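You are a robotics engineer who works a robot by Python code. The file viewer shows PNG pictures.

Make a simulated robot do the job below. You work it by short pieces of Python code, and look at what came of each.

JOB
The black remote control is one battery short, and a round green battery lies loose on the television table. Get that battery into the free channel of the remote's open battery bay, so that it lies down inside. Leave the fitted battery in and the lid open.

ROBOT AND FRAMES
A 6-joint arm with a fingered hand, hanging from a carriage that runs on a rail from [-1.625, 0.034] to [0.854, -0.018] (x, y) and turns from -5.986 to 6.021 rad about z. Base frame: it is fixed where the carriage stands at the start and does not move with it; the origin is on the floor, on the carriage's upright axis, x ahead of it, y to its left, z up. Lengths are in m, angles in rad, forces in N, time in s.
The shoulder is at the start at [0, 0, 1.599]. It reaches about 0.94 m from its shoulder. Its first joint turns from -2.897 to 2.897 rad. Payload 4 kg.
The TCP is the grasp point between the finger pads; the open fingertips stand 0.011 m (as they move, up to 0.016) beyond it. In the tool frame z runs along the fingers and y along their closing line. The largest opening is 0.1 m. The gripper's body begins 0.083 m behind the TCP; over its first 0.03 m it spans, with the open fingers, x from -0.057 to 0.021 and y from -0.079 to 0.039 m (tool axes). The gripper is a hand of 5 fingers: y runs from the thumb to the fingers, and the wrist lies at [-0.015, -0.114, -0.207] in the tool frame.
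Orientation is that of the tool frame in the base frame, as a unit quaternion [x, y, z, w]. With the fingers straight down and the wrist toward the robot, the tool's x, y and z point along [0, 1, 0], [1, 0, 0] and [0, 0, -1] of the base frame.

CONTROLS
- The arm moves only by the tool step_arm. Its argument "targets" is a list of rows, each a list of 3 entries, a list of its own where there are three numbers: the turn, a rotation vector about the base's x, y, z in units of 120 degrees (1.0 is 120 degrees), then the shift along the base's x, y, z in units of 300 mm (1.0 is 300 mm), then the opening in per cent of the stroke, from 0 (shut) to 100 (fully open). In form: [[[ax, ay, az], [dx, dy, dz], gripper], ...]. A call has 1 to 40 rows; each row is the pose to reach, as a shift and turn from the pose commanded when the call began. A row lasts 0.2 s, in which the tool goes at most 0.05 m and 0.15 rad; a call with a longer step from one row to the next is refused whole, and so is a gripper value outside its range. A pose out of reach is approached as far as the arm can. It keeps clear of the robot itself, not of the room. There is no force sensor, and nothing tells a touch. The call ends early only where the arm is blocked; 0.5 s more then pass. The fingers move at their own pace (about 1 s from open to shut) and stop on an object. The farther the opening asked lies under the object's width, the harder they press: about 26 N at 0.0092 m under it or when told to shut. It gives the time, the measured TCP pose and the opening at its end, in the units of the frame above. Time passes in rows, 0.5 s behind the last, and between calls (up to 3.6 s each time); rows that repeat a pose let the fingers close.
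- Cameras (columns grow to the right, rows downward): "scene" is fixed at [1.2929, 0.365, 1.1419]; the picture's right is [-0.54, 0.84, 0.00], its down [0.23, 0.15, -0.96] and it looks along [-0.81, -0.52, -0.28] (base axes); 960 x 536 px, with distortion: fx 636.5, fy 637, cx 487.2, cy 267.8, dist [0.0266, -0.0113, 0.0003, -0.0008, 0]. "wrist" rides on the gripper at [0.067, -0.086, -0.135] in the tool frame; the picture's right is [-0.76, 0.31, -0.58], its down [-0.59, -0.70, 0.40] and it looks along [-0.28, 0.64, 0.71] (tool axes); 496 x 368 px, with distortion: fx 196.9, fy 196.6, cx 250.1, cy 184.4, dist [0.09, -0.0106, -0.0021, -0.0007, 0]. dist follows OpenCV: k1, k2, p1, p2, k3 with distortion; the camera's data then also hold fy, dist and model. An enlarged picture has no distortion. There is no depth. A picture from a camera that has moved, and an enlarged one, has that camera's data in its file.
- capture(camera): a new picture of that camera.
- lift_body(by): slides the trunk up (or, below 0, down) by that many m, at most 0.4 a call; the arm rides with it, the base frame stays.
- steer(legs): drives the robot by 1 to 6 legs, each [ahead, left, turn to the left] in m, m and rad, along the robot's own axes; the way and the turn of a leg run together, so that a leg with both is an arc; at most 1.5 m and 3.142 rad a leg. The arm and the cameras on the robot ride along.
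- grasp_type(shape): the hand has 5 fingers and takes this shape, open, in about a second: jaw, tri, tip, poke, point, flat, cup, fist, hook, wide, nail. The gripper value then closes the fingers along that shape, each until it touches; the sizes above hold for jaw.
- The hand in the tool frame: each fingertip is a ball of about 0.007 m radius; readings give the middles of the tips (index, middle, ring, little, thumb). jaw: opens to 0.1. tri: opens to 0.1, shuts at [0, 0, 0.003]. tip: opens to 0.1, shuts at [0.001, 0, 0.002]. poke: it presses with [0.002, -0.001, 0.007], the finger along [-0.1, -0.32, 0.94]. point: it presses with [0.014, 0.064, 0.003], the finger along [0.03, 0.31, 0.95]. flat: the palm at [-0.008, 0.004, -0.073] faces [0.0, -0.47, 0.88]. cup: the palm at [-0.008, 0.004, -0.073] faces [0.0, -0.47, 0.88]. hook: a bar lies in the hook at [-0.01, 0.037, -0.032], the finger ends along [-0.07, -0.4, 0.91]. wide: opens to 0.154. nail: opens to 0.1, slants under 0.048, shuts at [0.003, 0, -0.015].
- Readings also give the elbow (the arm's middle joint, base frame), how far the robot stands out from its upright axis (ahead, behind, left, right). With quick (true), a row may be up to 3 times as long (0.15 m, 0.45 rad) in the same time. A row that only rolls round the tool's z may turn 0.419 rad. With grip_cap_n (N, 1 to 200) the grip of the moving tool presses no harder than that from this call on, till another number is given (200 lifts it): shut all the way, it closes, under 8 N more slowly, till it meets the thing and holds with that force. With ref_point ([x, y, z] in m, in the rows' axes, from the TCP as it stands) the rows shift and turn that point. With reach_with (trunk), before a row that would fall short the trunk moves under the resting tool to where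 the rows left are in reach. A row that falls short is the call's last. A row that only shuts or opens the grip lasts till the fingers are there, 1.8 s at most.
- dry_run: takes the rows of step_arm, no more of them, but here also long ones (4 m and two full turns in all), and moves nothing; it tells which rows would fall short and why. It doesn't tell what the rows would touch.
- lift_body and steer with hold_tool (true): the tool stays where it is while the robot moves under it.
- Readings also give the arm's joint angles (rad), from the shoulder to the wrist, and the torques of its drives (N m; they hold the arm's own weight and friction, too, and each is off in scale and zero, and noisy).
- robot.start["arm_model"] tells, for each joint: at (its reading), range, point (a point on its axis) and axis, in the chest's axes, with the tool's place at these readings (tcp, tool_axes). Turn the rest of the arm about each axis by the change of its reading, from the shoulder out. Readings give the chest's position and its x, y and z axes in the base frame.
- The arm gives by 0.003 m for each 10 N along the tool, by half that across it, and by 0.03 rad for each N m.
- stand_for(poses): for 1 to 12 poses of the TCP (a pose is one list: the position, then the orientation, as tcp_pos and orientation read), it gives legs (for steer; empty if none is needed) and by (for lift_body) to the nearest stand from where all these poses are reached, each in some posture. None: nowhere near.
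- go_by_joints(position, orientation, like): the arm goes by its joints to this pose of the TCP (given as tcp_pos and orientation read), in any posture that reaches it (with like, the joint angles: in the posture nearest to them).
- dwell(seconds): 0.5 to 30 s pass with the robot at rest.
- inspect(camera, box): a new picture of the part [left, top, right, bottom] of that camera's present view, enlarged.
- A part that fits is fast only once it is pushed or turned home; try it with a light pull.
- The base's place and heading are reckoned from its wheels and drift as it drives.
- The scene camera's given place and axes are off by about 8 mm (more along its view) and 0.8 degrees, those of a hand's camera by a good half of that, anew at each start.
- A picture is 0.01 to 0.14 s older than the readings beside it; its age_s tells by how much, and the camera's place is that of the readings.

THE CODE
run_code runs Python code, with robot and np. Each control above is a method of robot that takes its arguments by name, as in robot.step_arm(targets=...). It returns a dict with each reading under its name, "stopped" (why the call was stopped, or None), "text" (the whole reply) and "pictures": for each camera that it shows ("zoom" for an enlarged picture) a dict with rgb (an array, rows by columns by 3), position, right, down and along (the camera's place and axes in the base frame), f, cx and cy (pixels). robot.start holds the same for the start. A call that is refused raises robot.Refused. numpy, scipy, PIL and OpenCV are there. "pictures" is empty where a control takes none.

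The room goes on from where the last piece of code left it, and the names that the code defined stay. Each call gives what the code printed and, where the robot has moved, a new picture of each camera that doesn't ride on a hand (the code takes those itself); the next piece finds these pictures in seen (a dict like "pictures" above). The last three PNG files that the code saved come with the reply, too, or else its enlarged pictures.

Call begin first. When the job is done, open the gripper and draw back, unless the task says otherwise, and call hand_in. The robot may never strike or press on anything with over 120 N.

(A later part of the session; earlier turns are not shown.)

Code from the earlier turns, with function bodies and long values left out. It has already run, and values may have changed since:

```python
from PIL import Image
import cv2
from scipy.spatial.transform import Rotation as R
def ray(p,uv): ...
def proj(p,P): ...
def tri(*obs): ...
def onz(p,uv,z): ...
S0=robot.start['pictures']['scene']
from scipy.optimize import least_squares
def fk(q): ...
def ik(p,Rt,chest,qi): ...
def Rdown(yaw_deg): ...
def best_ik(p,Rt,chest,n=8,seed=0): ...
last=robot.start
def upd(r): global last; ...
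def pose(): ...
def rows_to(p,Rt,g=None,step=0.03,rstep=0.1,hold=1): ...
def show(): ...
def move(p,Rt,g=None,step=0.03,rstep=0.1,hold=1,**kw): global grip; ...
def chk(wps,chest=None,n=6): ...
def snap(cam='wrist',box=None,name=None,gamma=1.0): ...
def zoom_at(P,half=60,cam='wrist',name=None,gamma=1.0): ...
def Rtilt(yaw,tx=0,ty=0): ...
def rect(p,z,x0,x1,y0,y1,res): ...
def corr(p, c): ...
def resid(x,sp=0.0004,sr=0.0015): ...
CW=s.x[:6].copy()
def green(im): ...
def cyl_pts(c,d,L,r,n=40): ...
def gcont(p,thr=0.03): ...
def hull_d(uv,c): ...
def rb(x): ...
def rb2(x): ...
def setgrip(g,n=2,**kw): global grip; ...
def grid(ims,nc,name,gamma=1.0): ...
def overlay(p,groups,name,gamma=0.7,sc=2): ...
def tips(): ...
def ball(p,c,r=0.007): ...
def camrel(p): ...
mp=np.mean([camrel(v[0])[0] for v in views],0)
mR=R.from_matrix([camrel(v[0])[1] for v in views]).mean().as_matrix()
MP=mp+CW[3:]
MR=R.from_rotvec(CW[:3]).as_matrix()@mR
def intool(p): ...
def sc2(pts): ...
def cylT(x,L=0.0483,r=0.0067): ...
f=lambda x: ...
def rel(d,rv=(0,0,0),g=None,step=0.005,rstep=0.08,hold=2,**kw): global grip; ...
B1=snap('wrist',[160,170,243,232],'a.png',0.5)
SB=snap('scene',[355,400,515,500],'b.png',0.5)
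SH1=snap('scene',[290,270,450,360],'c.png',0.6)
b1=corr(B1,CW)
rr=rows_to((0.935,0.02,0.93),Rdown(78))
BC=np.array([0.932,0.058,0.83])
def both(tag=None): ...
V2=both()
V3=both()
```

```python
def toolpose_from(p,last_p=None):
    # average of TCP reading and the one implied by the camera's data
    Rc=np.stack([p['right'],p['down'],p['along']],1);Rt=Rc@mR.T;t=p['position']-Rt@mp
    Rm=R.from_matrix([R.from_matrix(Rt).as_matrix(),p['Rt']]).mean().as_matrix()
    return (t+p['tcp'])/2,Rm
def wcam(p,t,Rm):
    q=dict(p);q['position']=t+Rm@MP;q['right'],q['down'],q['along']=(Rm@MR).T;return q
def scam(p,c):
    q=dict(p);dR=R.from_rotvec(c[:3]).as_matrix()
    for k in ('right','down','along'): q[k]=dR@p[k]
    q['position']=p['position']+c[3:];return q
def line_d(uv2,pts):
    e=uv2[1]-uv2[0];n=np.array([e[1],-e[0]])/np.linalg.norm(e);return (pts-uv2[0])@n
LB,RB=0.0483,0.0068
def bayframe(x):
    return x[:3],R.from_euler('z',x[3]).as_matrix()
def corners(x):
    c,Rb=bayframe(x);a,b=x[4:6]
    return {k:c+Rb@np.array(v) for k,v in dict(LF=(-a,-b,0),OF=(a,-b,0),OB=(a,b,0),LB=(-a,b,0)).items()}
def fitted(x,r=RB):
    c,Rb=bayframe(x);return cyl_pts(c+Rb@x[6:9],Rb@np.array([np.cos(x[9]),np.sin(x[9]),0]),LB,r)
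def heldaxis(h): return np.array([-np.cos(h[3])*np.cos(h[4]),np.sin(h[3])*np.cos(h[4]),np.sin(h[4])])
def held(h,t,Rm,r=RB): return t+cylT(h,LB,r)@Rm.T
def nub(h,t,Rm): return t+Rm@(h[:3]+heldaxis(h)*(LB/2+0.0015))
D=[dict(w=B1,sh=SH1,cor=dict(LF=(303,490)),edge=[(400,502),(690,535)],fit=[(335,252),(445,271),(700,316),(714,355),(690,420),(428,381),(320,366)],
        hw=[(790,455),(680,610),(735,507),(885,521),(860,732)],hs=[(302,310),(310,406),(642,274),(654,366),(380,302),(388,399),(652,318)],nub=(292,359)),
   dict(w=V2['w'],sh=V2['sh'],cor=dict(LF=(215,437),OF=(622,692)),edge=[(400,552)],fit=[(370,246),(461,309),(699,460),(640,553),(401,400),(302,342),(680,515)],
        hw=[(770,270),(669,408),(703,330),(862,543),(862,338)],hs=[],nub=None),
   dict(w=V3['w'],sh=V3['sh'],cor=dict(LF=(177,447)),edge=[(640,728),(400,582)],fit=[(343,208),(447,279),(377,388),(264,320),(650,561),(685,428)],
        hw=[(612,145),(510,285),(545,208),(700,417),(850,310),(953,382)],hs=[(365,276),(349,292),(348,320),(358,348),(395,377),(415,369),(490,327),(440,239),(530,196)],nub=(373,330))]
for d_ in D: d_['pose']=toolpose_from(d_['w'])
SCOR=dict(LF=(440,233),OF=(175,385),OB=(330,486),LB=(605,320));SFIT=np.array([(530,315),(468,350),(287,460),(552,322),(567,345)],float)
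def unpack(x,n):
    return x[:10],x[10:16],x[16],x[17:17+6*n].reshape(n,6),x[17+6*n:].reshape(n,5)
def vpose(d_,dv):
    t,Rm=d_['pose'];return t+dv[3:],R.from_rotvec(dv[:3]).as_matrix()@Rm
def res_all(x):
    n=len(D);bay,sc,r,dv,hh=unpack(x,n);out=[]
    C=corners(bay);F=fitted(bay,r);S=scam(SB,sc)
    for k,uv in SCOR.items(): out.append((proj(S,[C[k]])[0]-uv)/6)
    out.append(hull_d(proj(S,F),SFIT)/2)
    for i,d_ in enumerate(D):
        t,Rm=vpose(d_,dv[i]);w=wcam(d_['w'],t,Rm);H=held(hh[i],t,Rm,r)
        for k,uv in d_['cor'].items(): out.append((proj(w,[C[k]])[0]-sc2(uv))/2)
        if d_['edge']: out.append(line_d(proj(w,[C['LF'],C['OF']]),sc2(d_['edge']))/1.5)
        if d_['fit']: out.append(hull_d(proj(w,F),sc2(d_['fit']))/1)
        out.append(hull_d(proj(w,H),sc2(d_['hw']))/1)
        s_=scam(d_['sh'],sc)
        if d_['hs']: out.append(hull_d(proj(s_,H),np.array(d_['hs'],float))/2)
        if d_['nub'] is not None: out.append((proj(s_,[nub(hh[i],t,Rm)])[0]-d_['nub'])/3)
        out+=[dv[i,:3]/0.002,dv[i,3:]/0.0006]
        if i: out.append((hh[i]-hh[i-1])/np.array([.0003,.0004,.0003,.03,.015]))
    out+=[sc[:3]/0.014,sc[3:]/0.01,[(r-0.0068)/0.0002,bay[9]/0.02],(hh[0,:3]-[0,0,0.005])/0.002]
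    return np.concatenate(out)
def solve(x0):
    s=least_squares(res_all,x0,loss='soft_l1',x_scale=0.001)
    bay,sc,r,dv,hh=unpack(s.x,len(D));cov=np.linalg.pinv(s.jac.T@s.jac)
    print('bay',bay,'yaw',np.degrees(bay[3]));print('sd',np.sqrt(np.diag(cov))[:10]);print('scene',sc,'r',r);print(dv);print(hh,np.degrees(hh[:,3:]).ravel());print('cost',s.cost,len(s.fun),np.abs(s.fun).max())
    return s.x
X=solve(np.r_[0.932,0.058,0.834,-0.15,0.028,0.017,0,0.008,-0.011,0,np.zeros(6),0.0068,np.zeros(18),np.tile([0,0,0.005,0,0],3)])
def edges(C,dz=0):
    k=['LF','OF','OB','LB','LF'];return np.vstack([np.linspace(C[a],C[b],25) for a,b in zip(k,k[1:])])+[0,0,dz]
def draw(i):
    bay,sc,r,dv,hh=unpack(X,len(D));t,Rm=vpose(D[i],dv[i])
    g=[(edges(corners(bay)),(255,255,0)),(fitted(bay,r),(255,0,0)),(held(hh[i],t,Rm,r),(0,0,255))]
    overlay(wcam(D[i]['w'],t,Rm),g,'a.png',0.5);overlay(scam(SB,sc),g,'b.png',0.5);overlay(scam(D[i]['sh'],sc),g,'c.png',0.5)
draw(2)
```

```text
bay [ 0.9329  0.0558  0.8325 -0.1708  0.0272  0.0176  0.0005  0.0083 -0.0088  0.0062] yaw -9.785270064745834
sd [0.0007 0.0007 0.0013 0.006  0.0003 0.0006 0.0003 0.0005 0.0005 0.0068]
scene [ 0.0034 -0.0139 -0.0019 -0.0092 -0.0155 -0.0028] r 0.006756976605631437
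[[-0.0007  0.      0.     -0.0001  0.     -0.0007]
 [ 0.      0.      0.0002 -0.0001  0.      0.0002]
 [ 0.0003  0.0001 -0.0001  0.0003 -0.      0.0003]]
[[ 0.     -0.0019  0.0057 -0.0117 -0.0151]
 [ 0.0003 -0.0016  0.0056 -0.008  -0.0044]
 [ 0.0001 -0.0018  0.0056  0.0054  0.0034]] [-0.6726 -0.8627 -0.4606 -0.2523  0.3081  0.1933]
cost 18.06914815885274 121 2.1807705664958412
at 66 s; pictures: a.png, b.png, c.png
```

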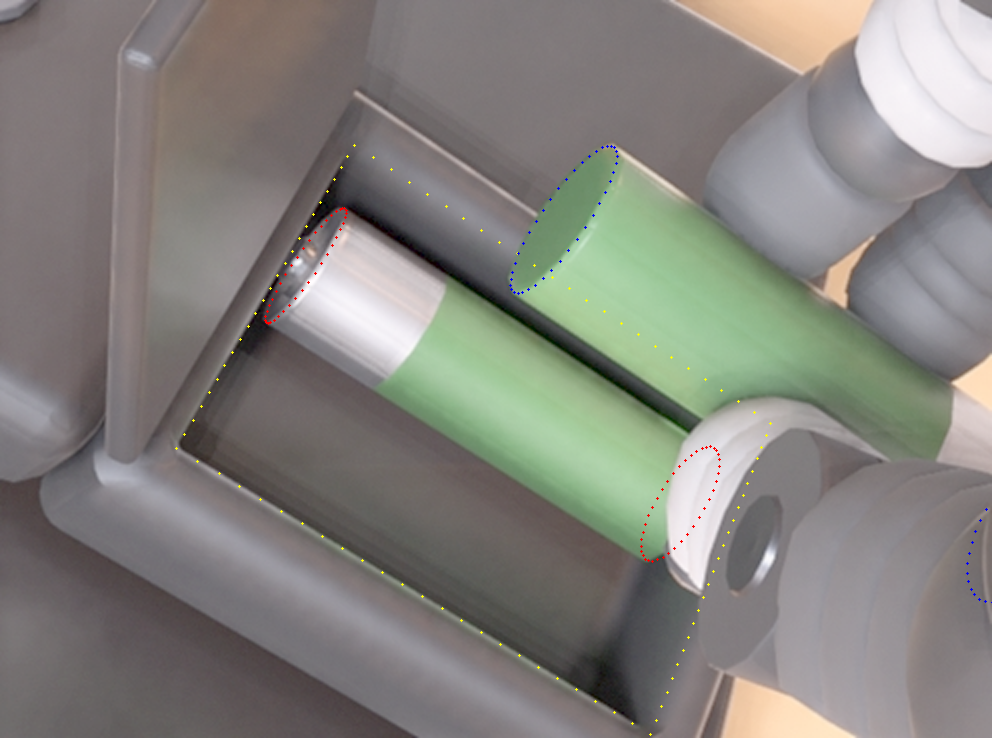

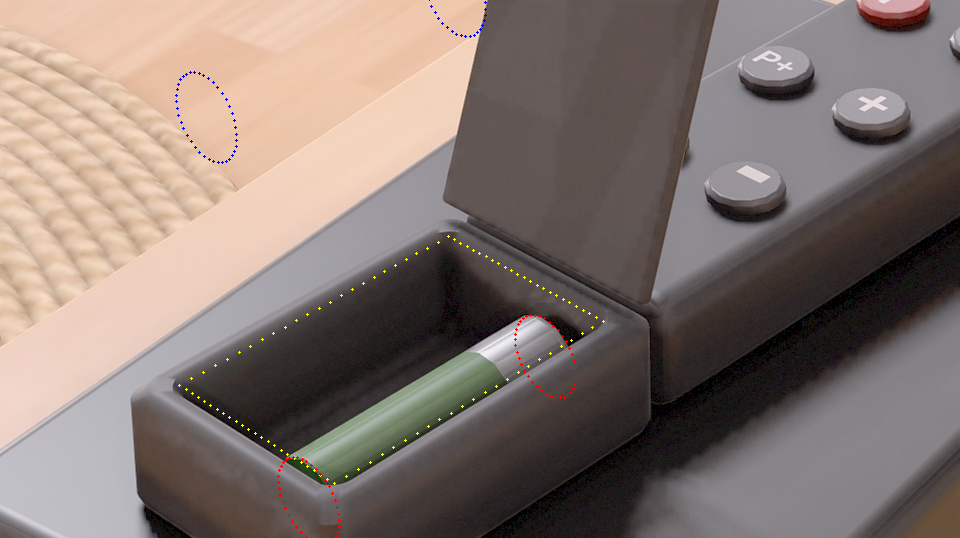

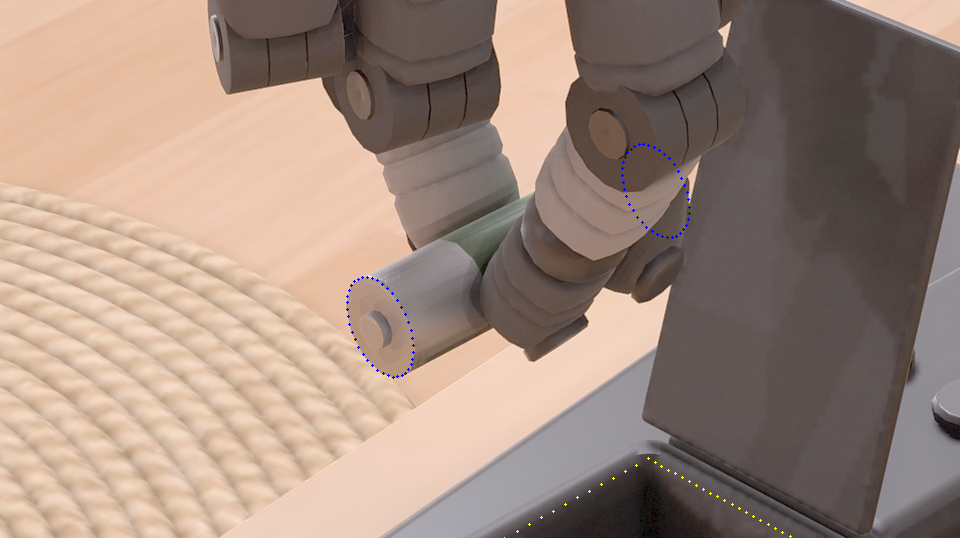

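```python
def status(i=-1):
    bay,sc,r,dv,hh=unpack(X,len(D));t,Rm=vpose(D[i],dv[i]);c,Rb=bayframe(bay)
    cb=Rb.T@(t+Rm@hh[i][:3]-c);ax=Rb.T@Rm@heldaxis(hh[i])
    print('battery in bay frame (mm)',cb*1000,'yaw',np.degrees(np.arctan2(ax[1],ax[0])),'pitch',np.degrees(np.arcsin(ax[2])),'tcp',t)
    print('tips',((t+np.array(last['fingertips'])[[0,1,4]]@Rm.T-c)@Rb)*1000)
    return cb,ax,Rb
cb,ax,Rb=status()
dl=Rb@(np.array([-0.0007,-0.0083,0.019])-cb);print(dl)
rel([dl[0],dl[1],-0.008],rv=[0,0,-np.arctan2(ax[1],ax[0])],step=0.005,hold=0)
rel([0,0,dl[2]+0.008],step=0.005,hold=2)
def both():
    w=zoom_at(BC+[0,-0.004,0.008],52);p0,_=pose()
    sh=snap('scene',[350,410,510,510])
    return dict(w=w,sh=sh,tips=np.array(last['fingertips']))
V4=both();print(last['fingertips'])
def predraw(V):
    bay,sc,r,dv,hh=unpack(X,len(D));t,Rm=toolpose_from(V['w'])
    g=[(edges(corners(bay)),(255,255,0)),(fitted(bay,r),(255,0,0)),(held(hh[-1],t,Rm,r),(0,0,255))]
    overlay(wcam(V['w'],t,Rm),g,'a.png',0.5);overlay(scam(V['sh'],sc),g,'b.png',0.5)
predraw(V4)
```

```text
battery in bay frame (mm) [ 4.5948 -5.3573 50.8243] yaw 0.19656350184429908 pitch -0.10236817595556917 tcp [0.9369 0.0514 0.8889]
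tips [[ -2.9716   8.3289  52.9059]
 [ 12.1273   7.5001  52.6278]
 [  5.2815 -15.5877  53.0637]]
[-0.0057 -0.002  -0.0318]
t 67.0 tcp [0.9322 0.0502 0.8792] yaw 79.9 z-axis [-0.0038  0.0023 -1.    ] open 0.008 q [0.417, 0.065, 0.0, 0.974, -1.122, -0.866, -0.859] chest [0.6361, -0.0138, 1.6318]
t 68.6 tcp [0.9323 0.0488 0.8575] yaw 79.9 z-axis [-0.002   0.0002 -1.    ] open 0.008 q [0.405, 0.103, 0.0, 0.838, -1.018, -0.813, -0.984] chest [0.6361, -0.0138, 1.6318]
[[0.0077, 0.0119, 0.0035], [-0.0081, 0.0122, 0.0041], [-0.0233, -0.0202, -0.0547], [-0.0314, -0.017, -0.0616], [-0.0006, -0.012, 0.0033]]
at 69 s; pictures: scene, a.png, b.png
```

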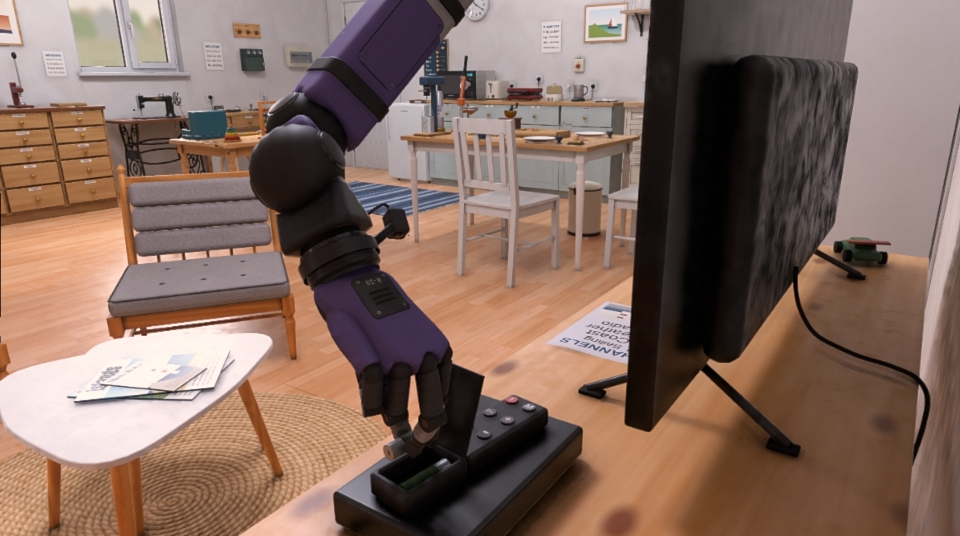

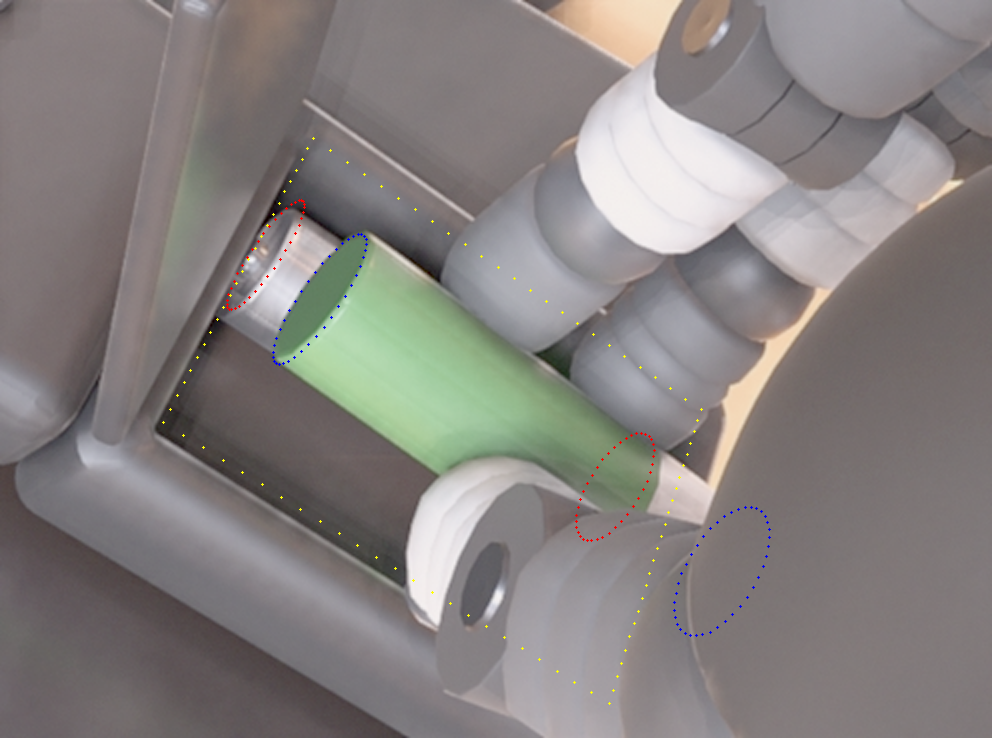

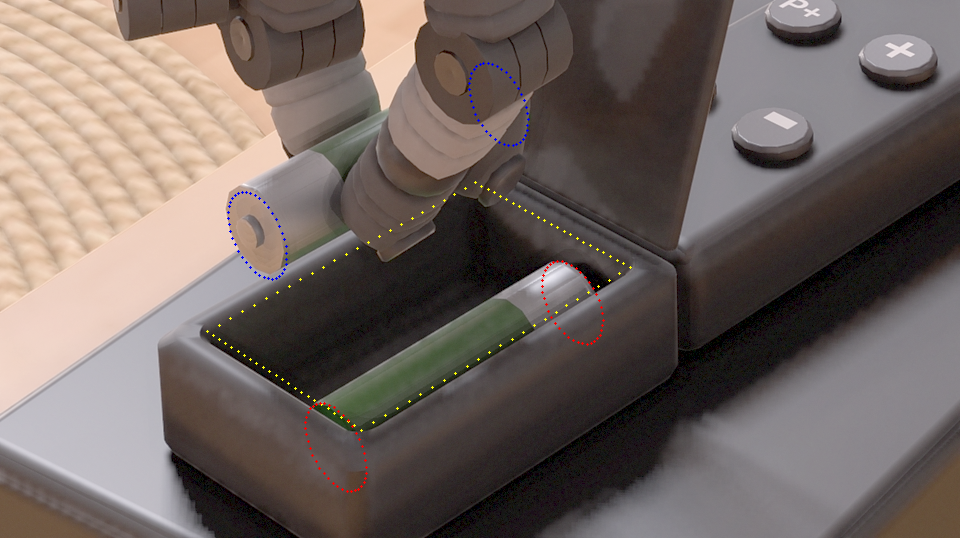

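```python
def addview(V,**kw):
    global X
    d_=dict(w=V['w'],sh=V['sh'],**kw);d_['pose']=toolpose_from(V['w'])
    bay,sc,r,dv,hh=unpack(X,len(D));D.append(d_)
    X=solve(np.r_[bay,sc,r,dv.ravel(),np.zeros(6),hh.ravel(),hh[-1]])
addview(V4,cor=dict(LF=(156,432)),edge=[(405,592),(280,511)],fit=[(296,208),(219,316),(338,236),(272,350)],
        hw=[(368,232),(274,358),(306,287),(440,474),(570,379),(662,451)],hs=[(240,185),(228,200),(229,226),(241,255),(270,277),(288,270),(348,232),(312,149),(386,111)],nub=(247,233))
cb,ax,Rb=status();draw(-1)
```

```text
bay [ 0.9329  0.0556  0.8322 -0.171   0.0272  0.0177  0.0005  0.0084 -0.0088  0.0058] yaw -9.796038592431731
sd [0.0006 0.0007 0.0012 0.0057 0.0003 0.0006 0.0003 0.0005 0.0005 0.0064]
scene [ 0.005  -0.0142 -0.0031 -0.0088 -0.0164 -0.0024] r 0.006797715040484803
[[-0.0009  0.0001  0.0001 -0.0002 -0.0001 -0.0009]
 [-0.0002  0.0001  0.0003 -0.0002 -0.0002  0.0001]
 [ 0.0001  0.0001 -0.0001  0.0002 -0.0002  0.    ]
 [ 0.0001 -0.     -0.      0.0002  0.0006  0.0005]]
[[-0.     -0.0018  0.0057 -0.0077 -0.0166]
 [ 0.0002 -0.0016  0.0057 -0.0049 -0.0055]
 [ 0.0001 -0.0018  0.0056  0.0044  0.0037]
 [ 0.     -0.0021  0.0055 -0.0207  0.01  ]] [-0.4429 -0.953  -0.2818 -0.3173  0.254   0.2129 -1.1882  0.5704]
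cost 24.198952367686736 157 2.3731675394474294
battery in bay frame (mm) [-0.2712 -8.1583 19.7633] yaw -1.4850652946461849 pitch -0.7046536139135586 tcp [0.9316 0.0497 0.8575]
tips [[ -7.8895   5.8689  21.7993]
 [  7.9104   6.0866  21.1616]
 [  0.2873 -18.0734  22.0063]]
at 69 s; pictures: a.png, b.png, c.png
```

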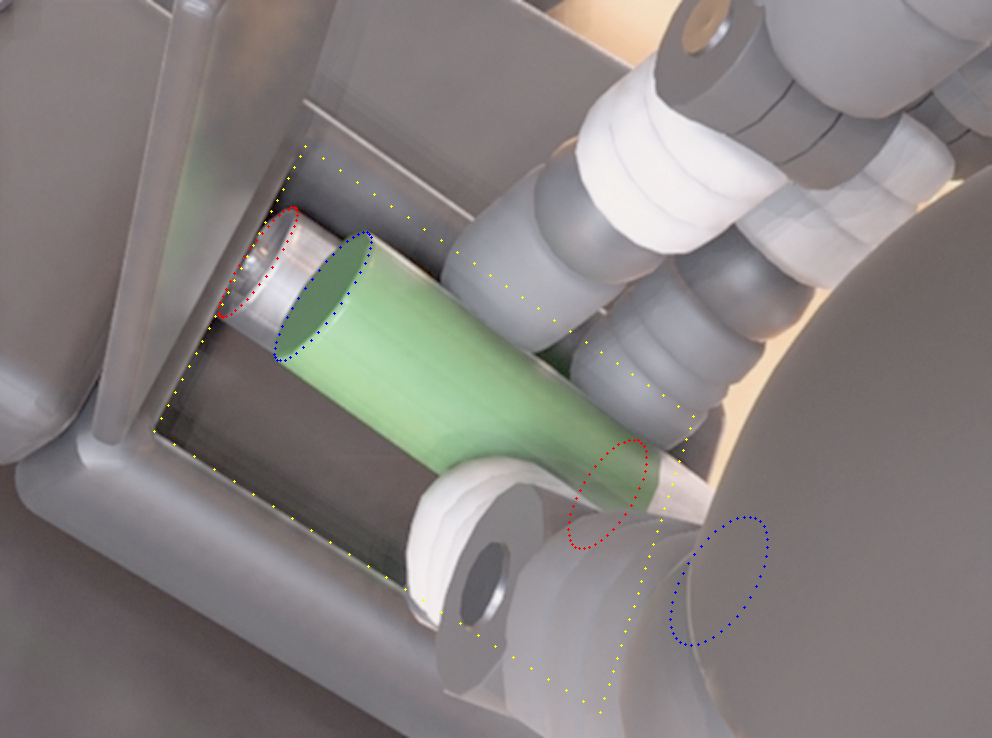

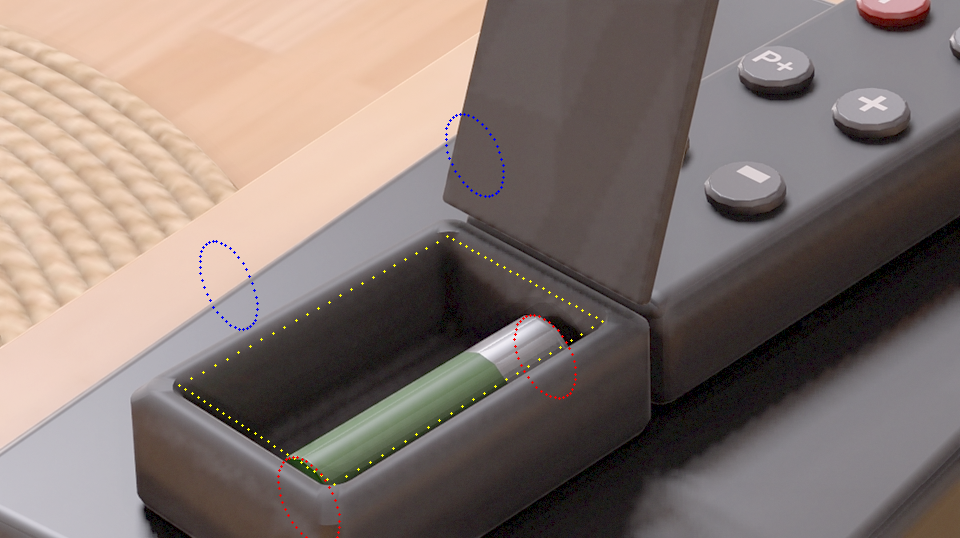

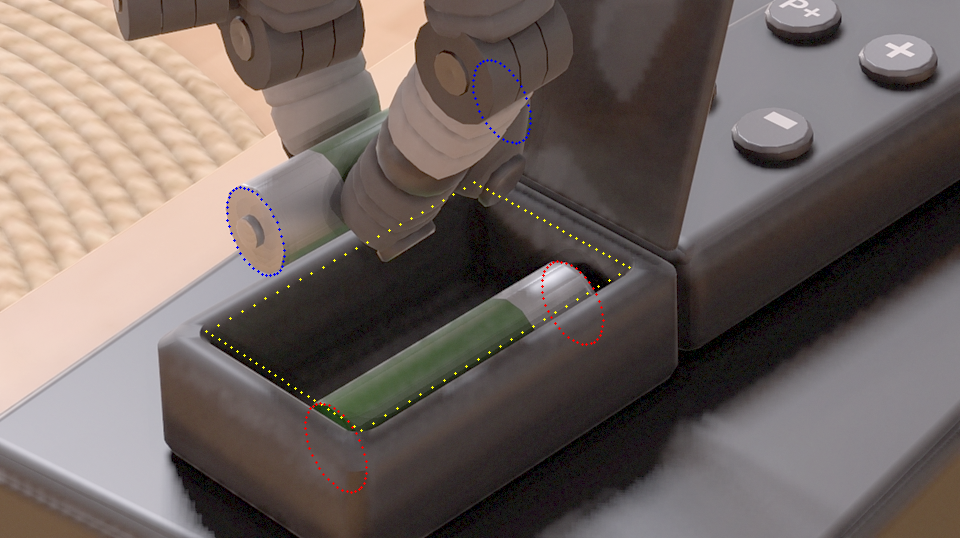

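```python
dl=Rb@np.array([-0.0004,-0.0002,-0.0115])
rel(dl,rv=[0,0,np.radians(1.0)],step=0.0025,hold=2)
V5=both();print(last['fingertips'],last['joint torques'])
predraw(V5);overlay(V5['sh'],[],'c.png',0.5)
```

```text
t 70.0 tcp [0.9308 0.0499 0.8463] yaw 80.94 z-axis [-0.004   0.0003 -1.    ] open 0.008 q [0.396, 0.136, 0.0, 0.744, -0.972, -0.785, -1.059] chest [0.6361, -0.0139, 1.6318]
[[0.0077, 0.0119, 0.0035], [-0.0081, 0.0122, 0.0041], [-0.0233, -0.0202, -0.0547], [-0.0314, -0.017, -0.0616], [-0.0006, -0.012, 0.0033]] [0.23, 9.68, -0.27, 3.8, -1.3, 0.33, -0.12]
at 70 s; pictures: scene, a.png, b.png, c.png
```

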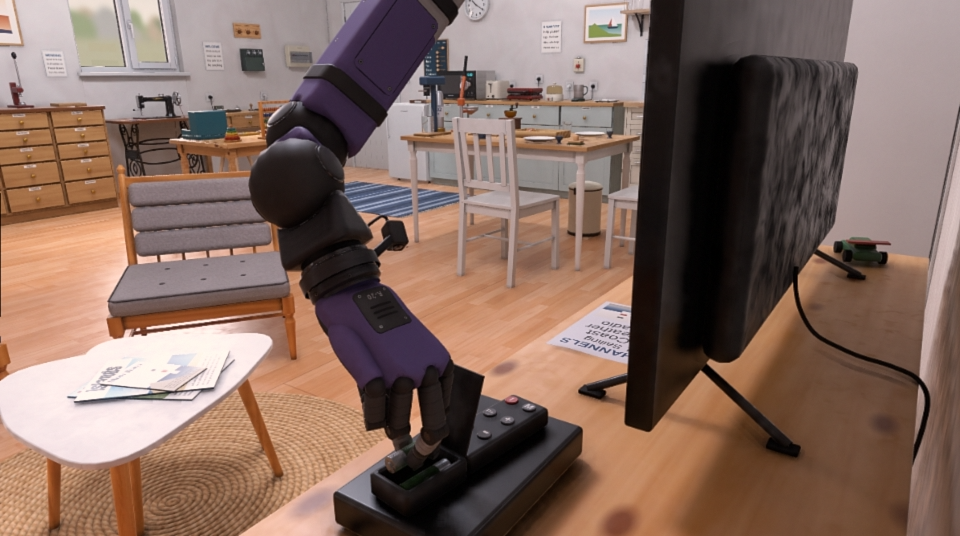

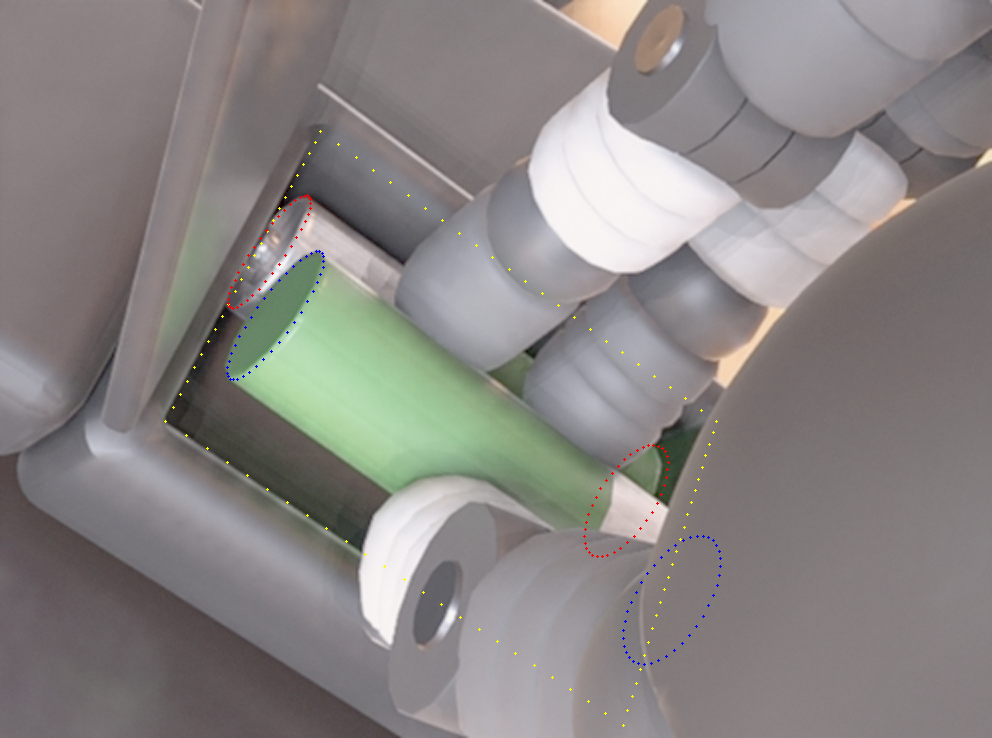

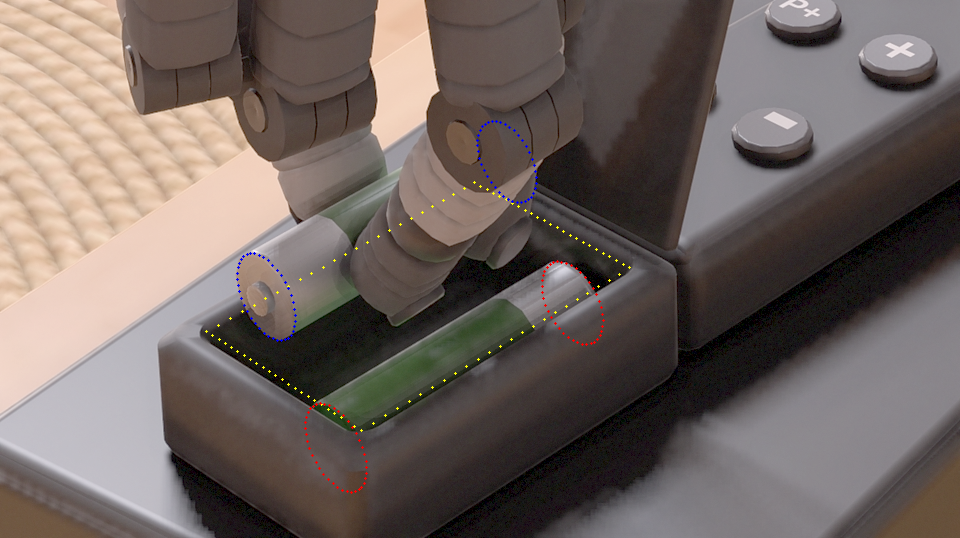

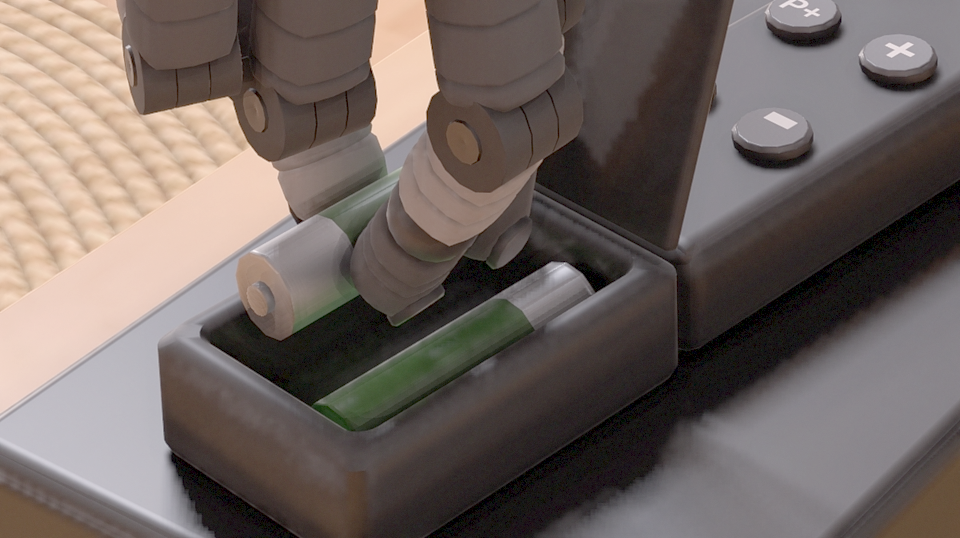

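```python
addview(V5,cor=dict(LF=(165,422)),edge=[(358,556),(260,488)],fit=[(306,196),(229,308),(400,262),(658,445),(659,472)],
        hw=[(322,252),(227,374),(258,306),(388,494),(522,400),(614,469)],hs=[(249,251),(237,266),(238,292),(250,320),(278,339),(296,331),(358,295),(320,213),(400,168)],nub=(256,299))
cb,ax,Rb=status()
```

```text
bay [ 0.933   0.0558  0.8316 -0.1706  0.0271  0.0177  0.0004  0.0084 -0.0088  0.0054] yaw -9.77468367111031
sd [0.0006 0.0007 0.0011 0.0056 0.0003 0.0006 0.0003 0.0005 0.0005 0.0062]
scene [ 0.0054 -0.0152 -0.0026 -0.0083 -0.0154 -0.0017] r 0.006826940534178593
[[-0.0008  0.0003  0.0003 -0.0004 -0.0001 -0.0009]
 [-0.0001  0.0002  0.0004 -0.0002 -0.0002  0.    ]
 [ 0.0002  0.0002  0.      0.0001 -0.0002  0.    ]
 [ 0.0002 -0.     -0.      0.0002  0.0006  0.0004]
 [-0.0003 -0.0002 -0.0003  0.0003 -0.      0.0001]]
[[-0.0001 -0.0016  0.006  -0.0073 -0.0183]
 [ 0.0001 -0.0014  0.006  -0.0048 -0.0061]
 [-0.     -0.0016  0.0059  0.0035  0.0032]
 [-0.0001 -0.0019  0.0059 -0.0212  0.01  ]
 [-0.0001 -0.002   0.0059 -0.0244  0.0111]] [-0.4157 -1.046  -0.2755 -0.3511  0.1998  0.1816 -1.2162  0.574  -1.3963  0.6353]
cost 28.490558609807252 194 2.5443701362343916
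battery in bay frame (mm) [-0.8595 -7.9606  8.8764] yaw -0.7514767938207779 pitch -0.8157484015699925 tcp [0.931  0.0501 0.8464]
tips [[ -8.7916   5.8077  11.2929]
 [  7.002    6.2849  10.6422]
 [ -0.2222 -17.997   11.4954]]
at 70 s; pictures: none, as the robot has not moved
```

```python
rel(Rb@np.array([0.0001,-0.0002,-0.0013]),step=0.002,hold=2)
setgrip(19,n=3)
show()
V6=both()
overlay(V6['w'],[],'a.png',0.5);overlay(V6['sh'],[],'b.png',0.5)
```

```text
t 70.7 tcp [0.9304 0.0496 0.8447] yaw 80.94 z-axis [-0.004   0.0003 -1.    ] open 0.008 q [0.396, 0.14, 0.0, 0.737, -0.967, -0.782, -1.065] chest [0.6361, -0.0139, 1.6318]
19 open 0.0205 [[0.0078, 0.016, 0.004], [-0.009, 0.0178, 0.0044], [-0.0232, -0.0161, -0.041], [-0.033, -0.0158, -0.0485], [-0.0004, -0.0178, 0.0028]]
t 72.4 tcp [0.9304 0.0496 0.8447] yaw 80.94 z-axis [-0.004   0.0003 -1.    ] open 0.0205 q [0.396, 0.14, 0.0, 0.737, -0.969, -0.782, -1.065] chest [0.6361, -0.0139, 1.6318]
at 72 s; pictures: scene, a.png, b.png
```

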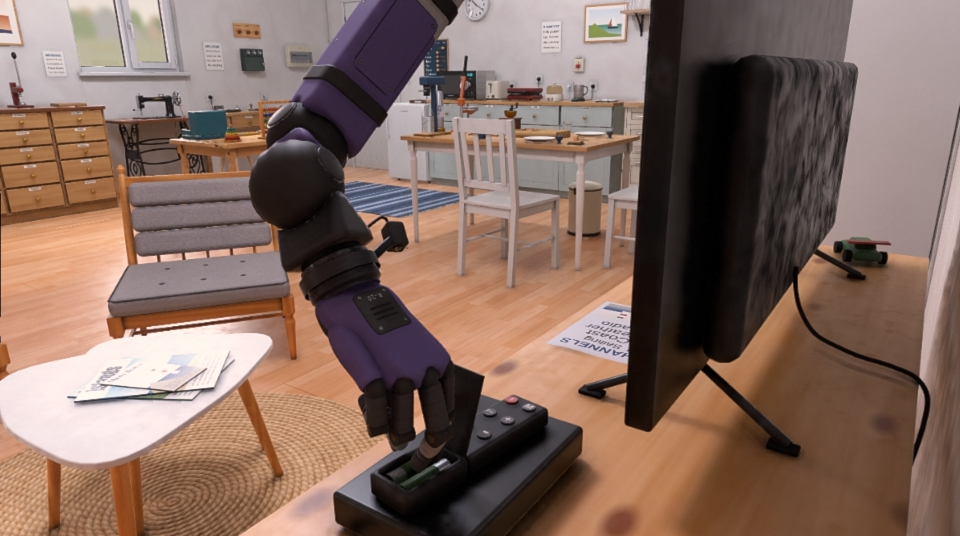

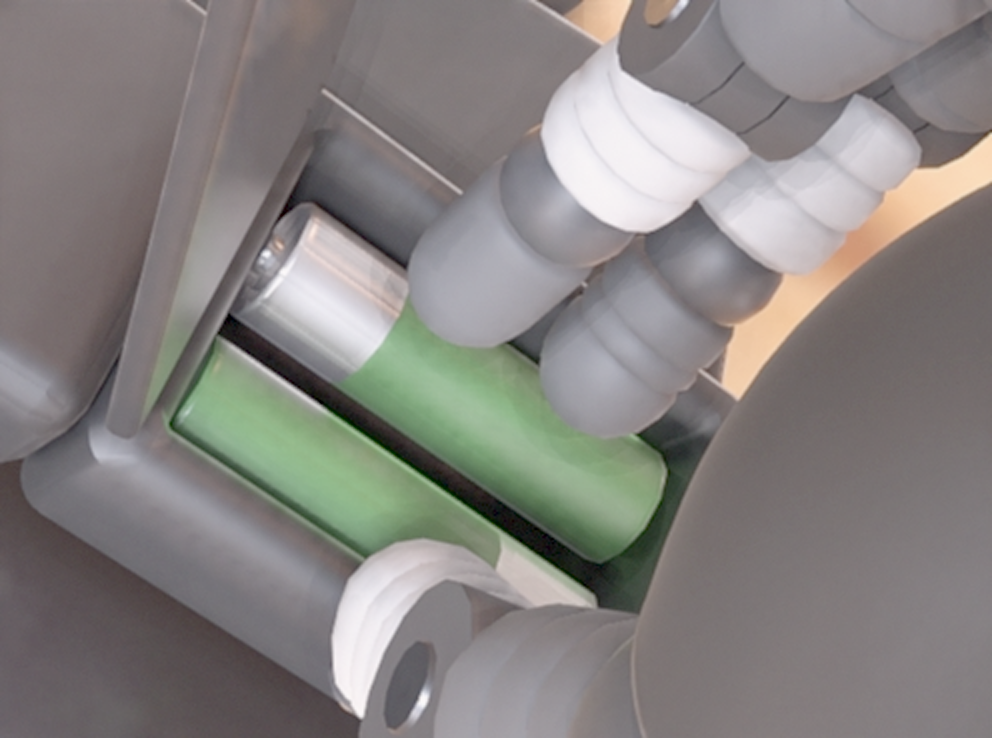

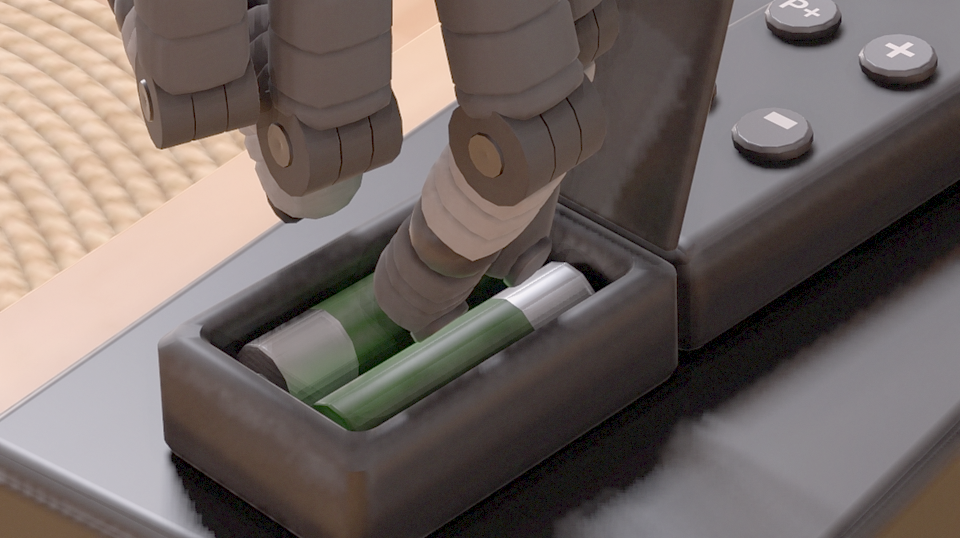

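```python
rel([0.001,0,0.03],step=0.006,hold=0)
rel([0.008,-0.012,0.05],step=0.012,hold=2)
V7=both()
bay,sc,r,dv,hh=unpack(X,len(D));t,Rm=toolpose_from(V7['w'])
b2=bay.copy();b2[6:9]=[-0.0007,-0.0085,bay[8]];b2[9]=0
g=[(fitted(bay,r),(255,0,0)),(fitted(b2,r),(0,0,255))]
overlay(wcam(V7['w'],t,Rm),g,'a.png',0.5);overlay(scam(V7['sh'],sc),g,'b.png',0.5)
```

```text
t 74.0 tcp [0.9305 0.0491 0.8729] yaw 80.94 z-axis [-0.004   0.0003 -1.    ] open 0.0205 q [0.414, 0.082, 0.0, 0.925, -1.1, -0.86, -0.906] chest [0.6361, -0.0139, 1.6318]
t 75.4 tcp [0.9395 0.0385 0.9248] yaw 80.94 z-axis [-0.0041 -0.0017 -1.    ] open 0.0205 q [0.461, 0.073, 0.0, 1.122, -1.356, -0.944, -0.634] chest [0.6361, -0.0139, 1.6318]
at 75 s; pictures: scene, a.png, b.png
```

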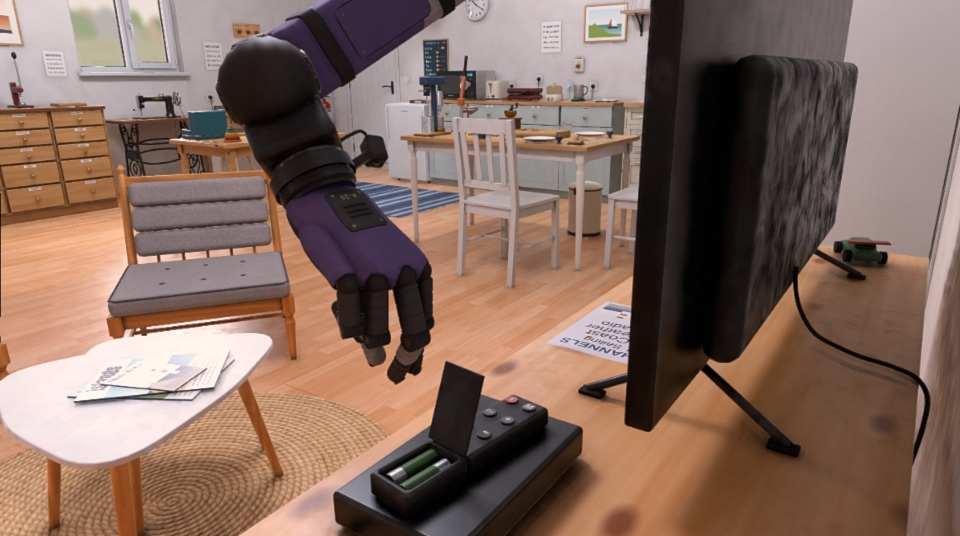

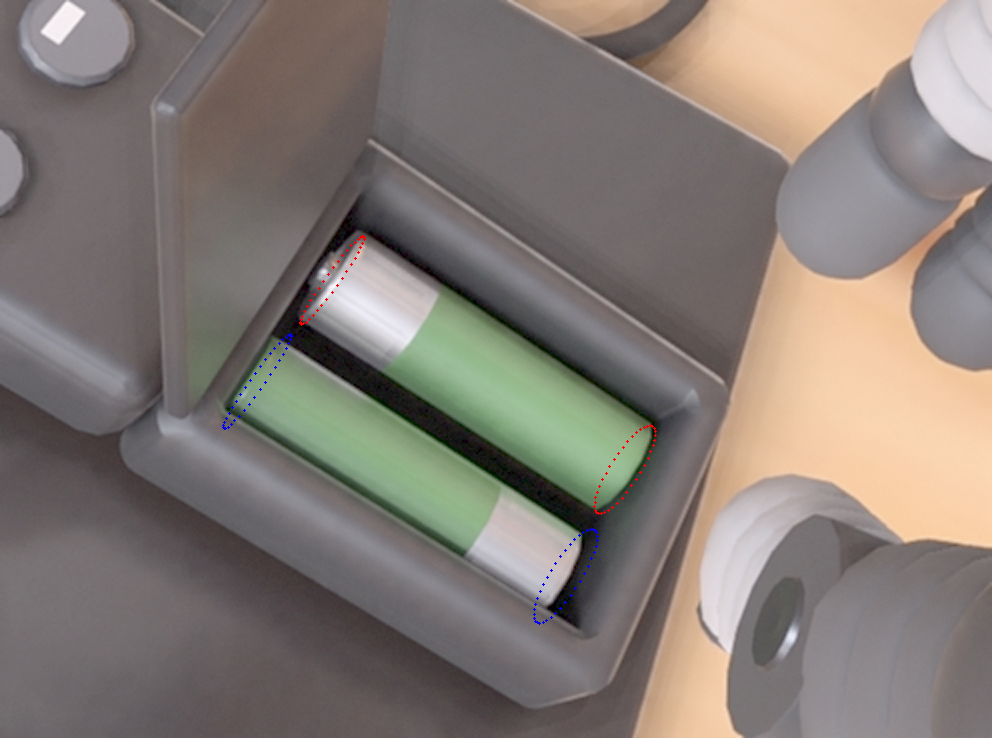

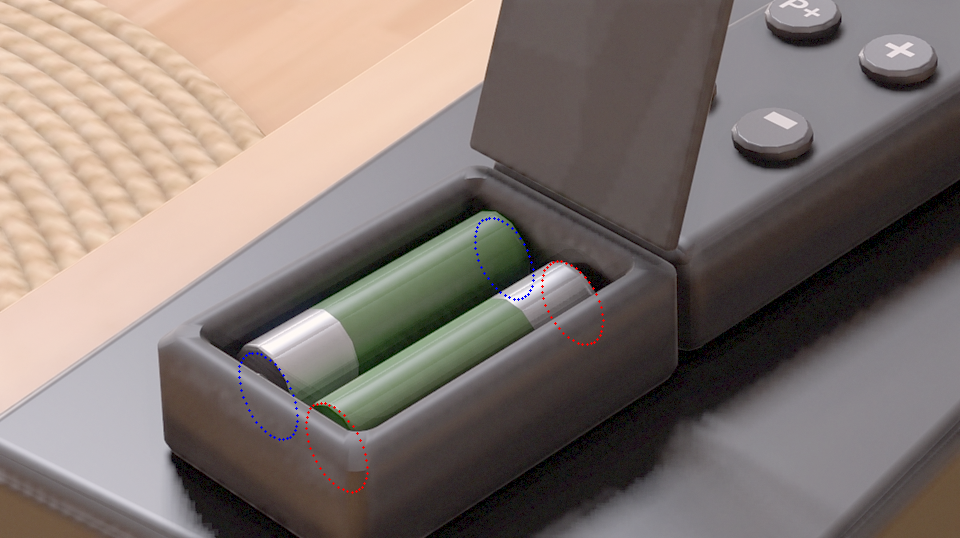

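```python
tgt,Rt=(0.96,-0.16,0.97),Rdown(35)
d=robot.dry_run(targets=rows_to(tgt,Rt,step=0.02))['text'];print(d)
if d.startswith('every row'):
    move(tgt,Rt,step=0.02)
    setgrip(100,n=3)
    upd(robot.dwell(seconds=2));show()
F=snap('scene');FZ=snap('scene',[320,340,600,536],'a.png',0.7)
df=np.abs(cv2.GaussianBlur(F['rgb'],(0,0),1).astype(int)-cv2.GaussianBlur(S0['rgb'],(0,0),1).astype(int)).max(2)
Image.fromarray(np.clip(df*4,0,255).astype(np.uint8)).save('b.png')
```

```text
every row is in reach
fingertips at the last pose, as now bent (base frame): [[0.969, -0.145, 0.965], [0.979, -0.159, 0.965], [0.96, -0.189, 1.01], [0.966, -0.197, 1.018], [0.945, -0.171, 0.966]]
t 78.0 tcp [ 0.9595 -0.1613  0.9687] yaw 35.13 z-axis [ 0.0009  0.0018 -1.    ] open 0.0205 q [0.993, 0.079, 0.0, 1.297, -1.353, -0.904, -0.316] chest [0.6362, -0.0139, 1.6318]
100 open 0.098 [[0.0081, 0.0549, 0.0003], [-0.009, 0.0567, 0.0045], [-0.0232, -0.0161, -0.041], [-0.033, -0.0158, -0.0485], [-0.001, -0.0576, 0.0024]]
t 81.4 tcp [ 0.9594 -0.1611  0.9686] yaw 34.56 z-axis [-0.0008  0.0027 -1.    ] open 0.098 q [0.991, 0.073, 0.0, 1.304, -1.344, -0.904, -0.314] chest [0.6361, -0.0139, 1.6318]
at 81 s; pictures: scene, a.png, b.png
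```

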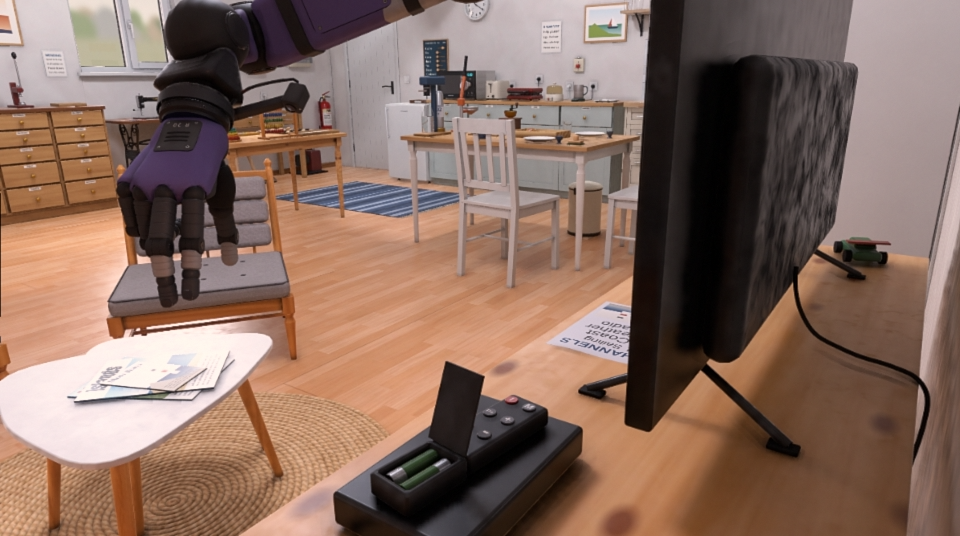

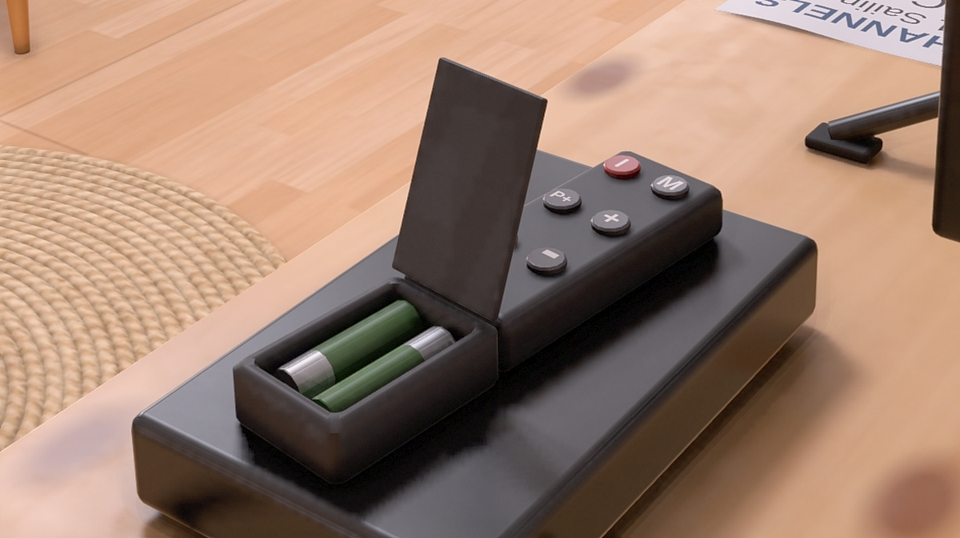

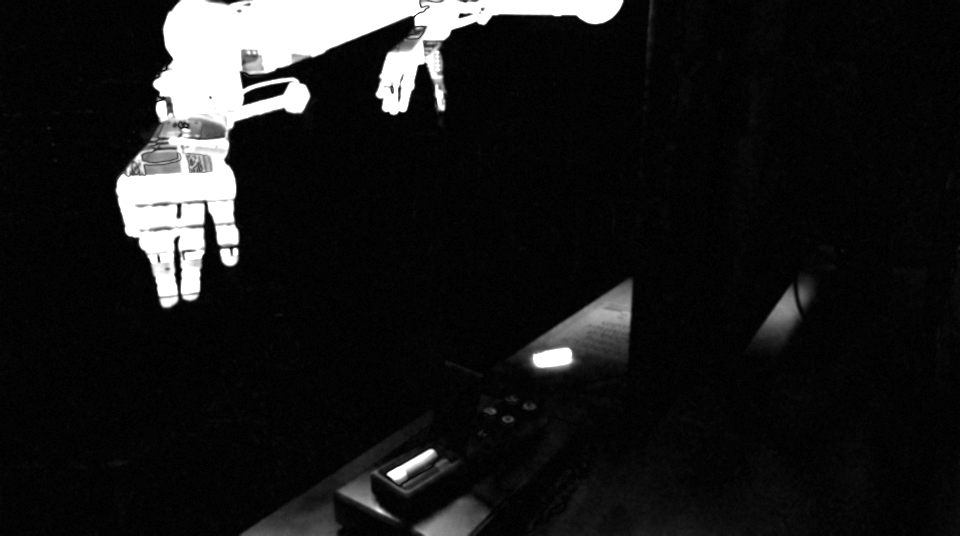

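Request:
hand_in()

```text
Handed in.
```

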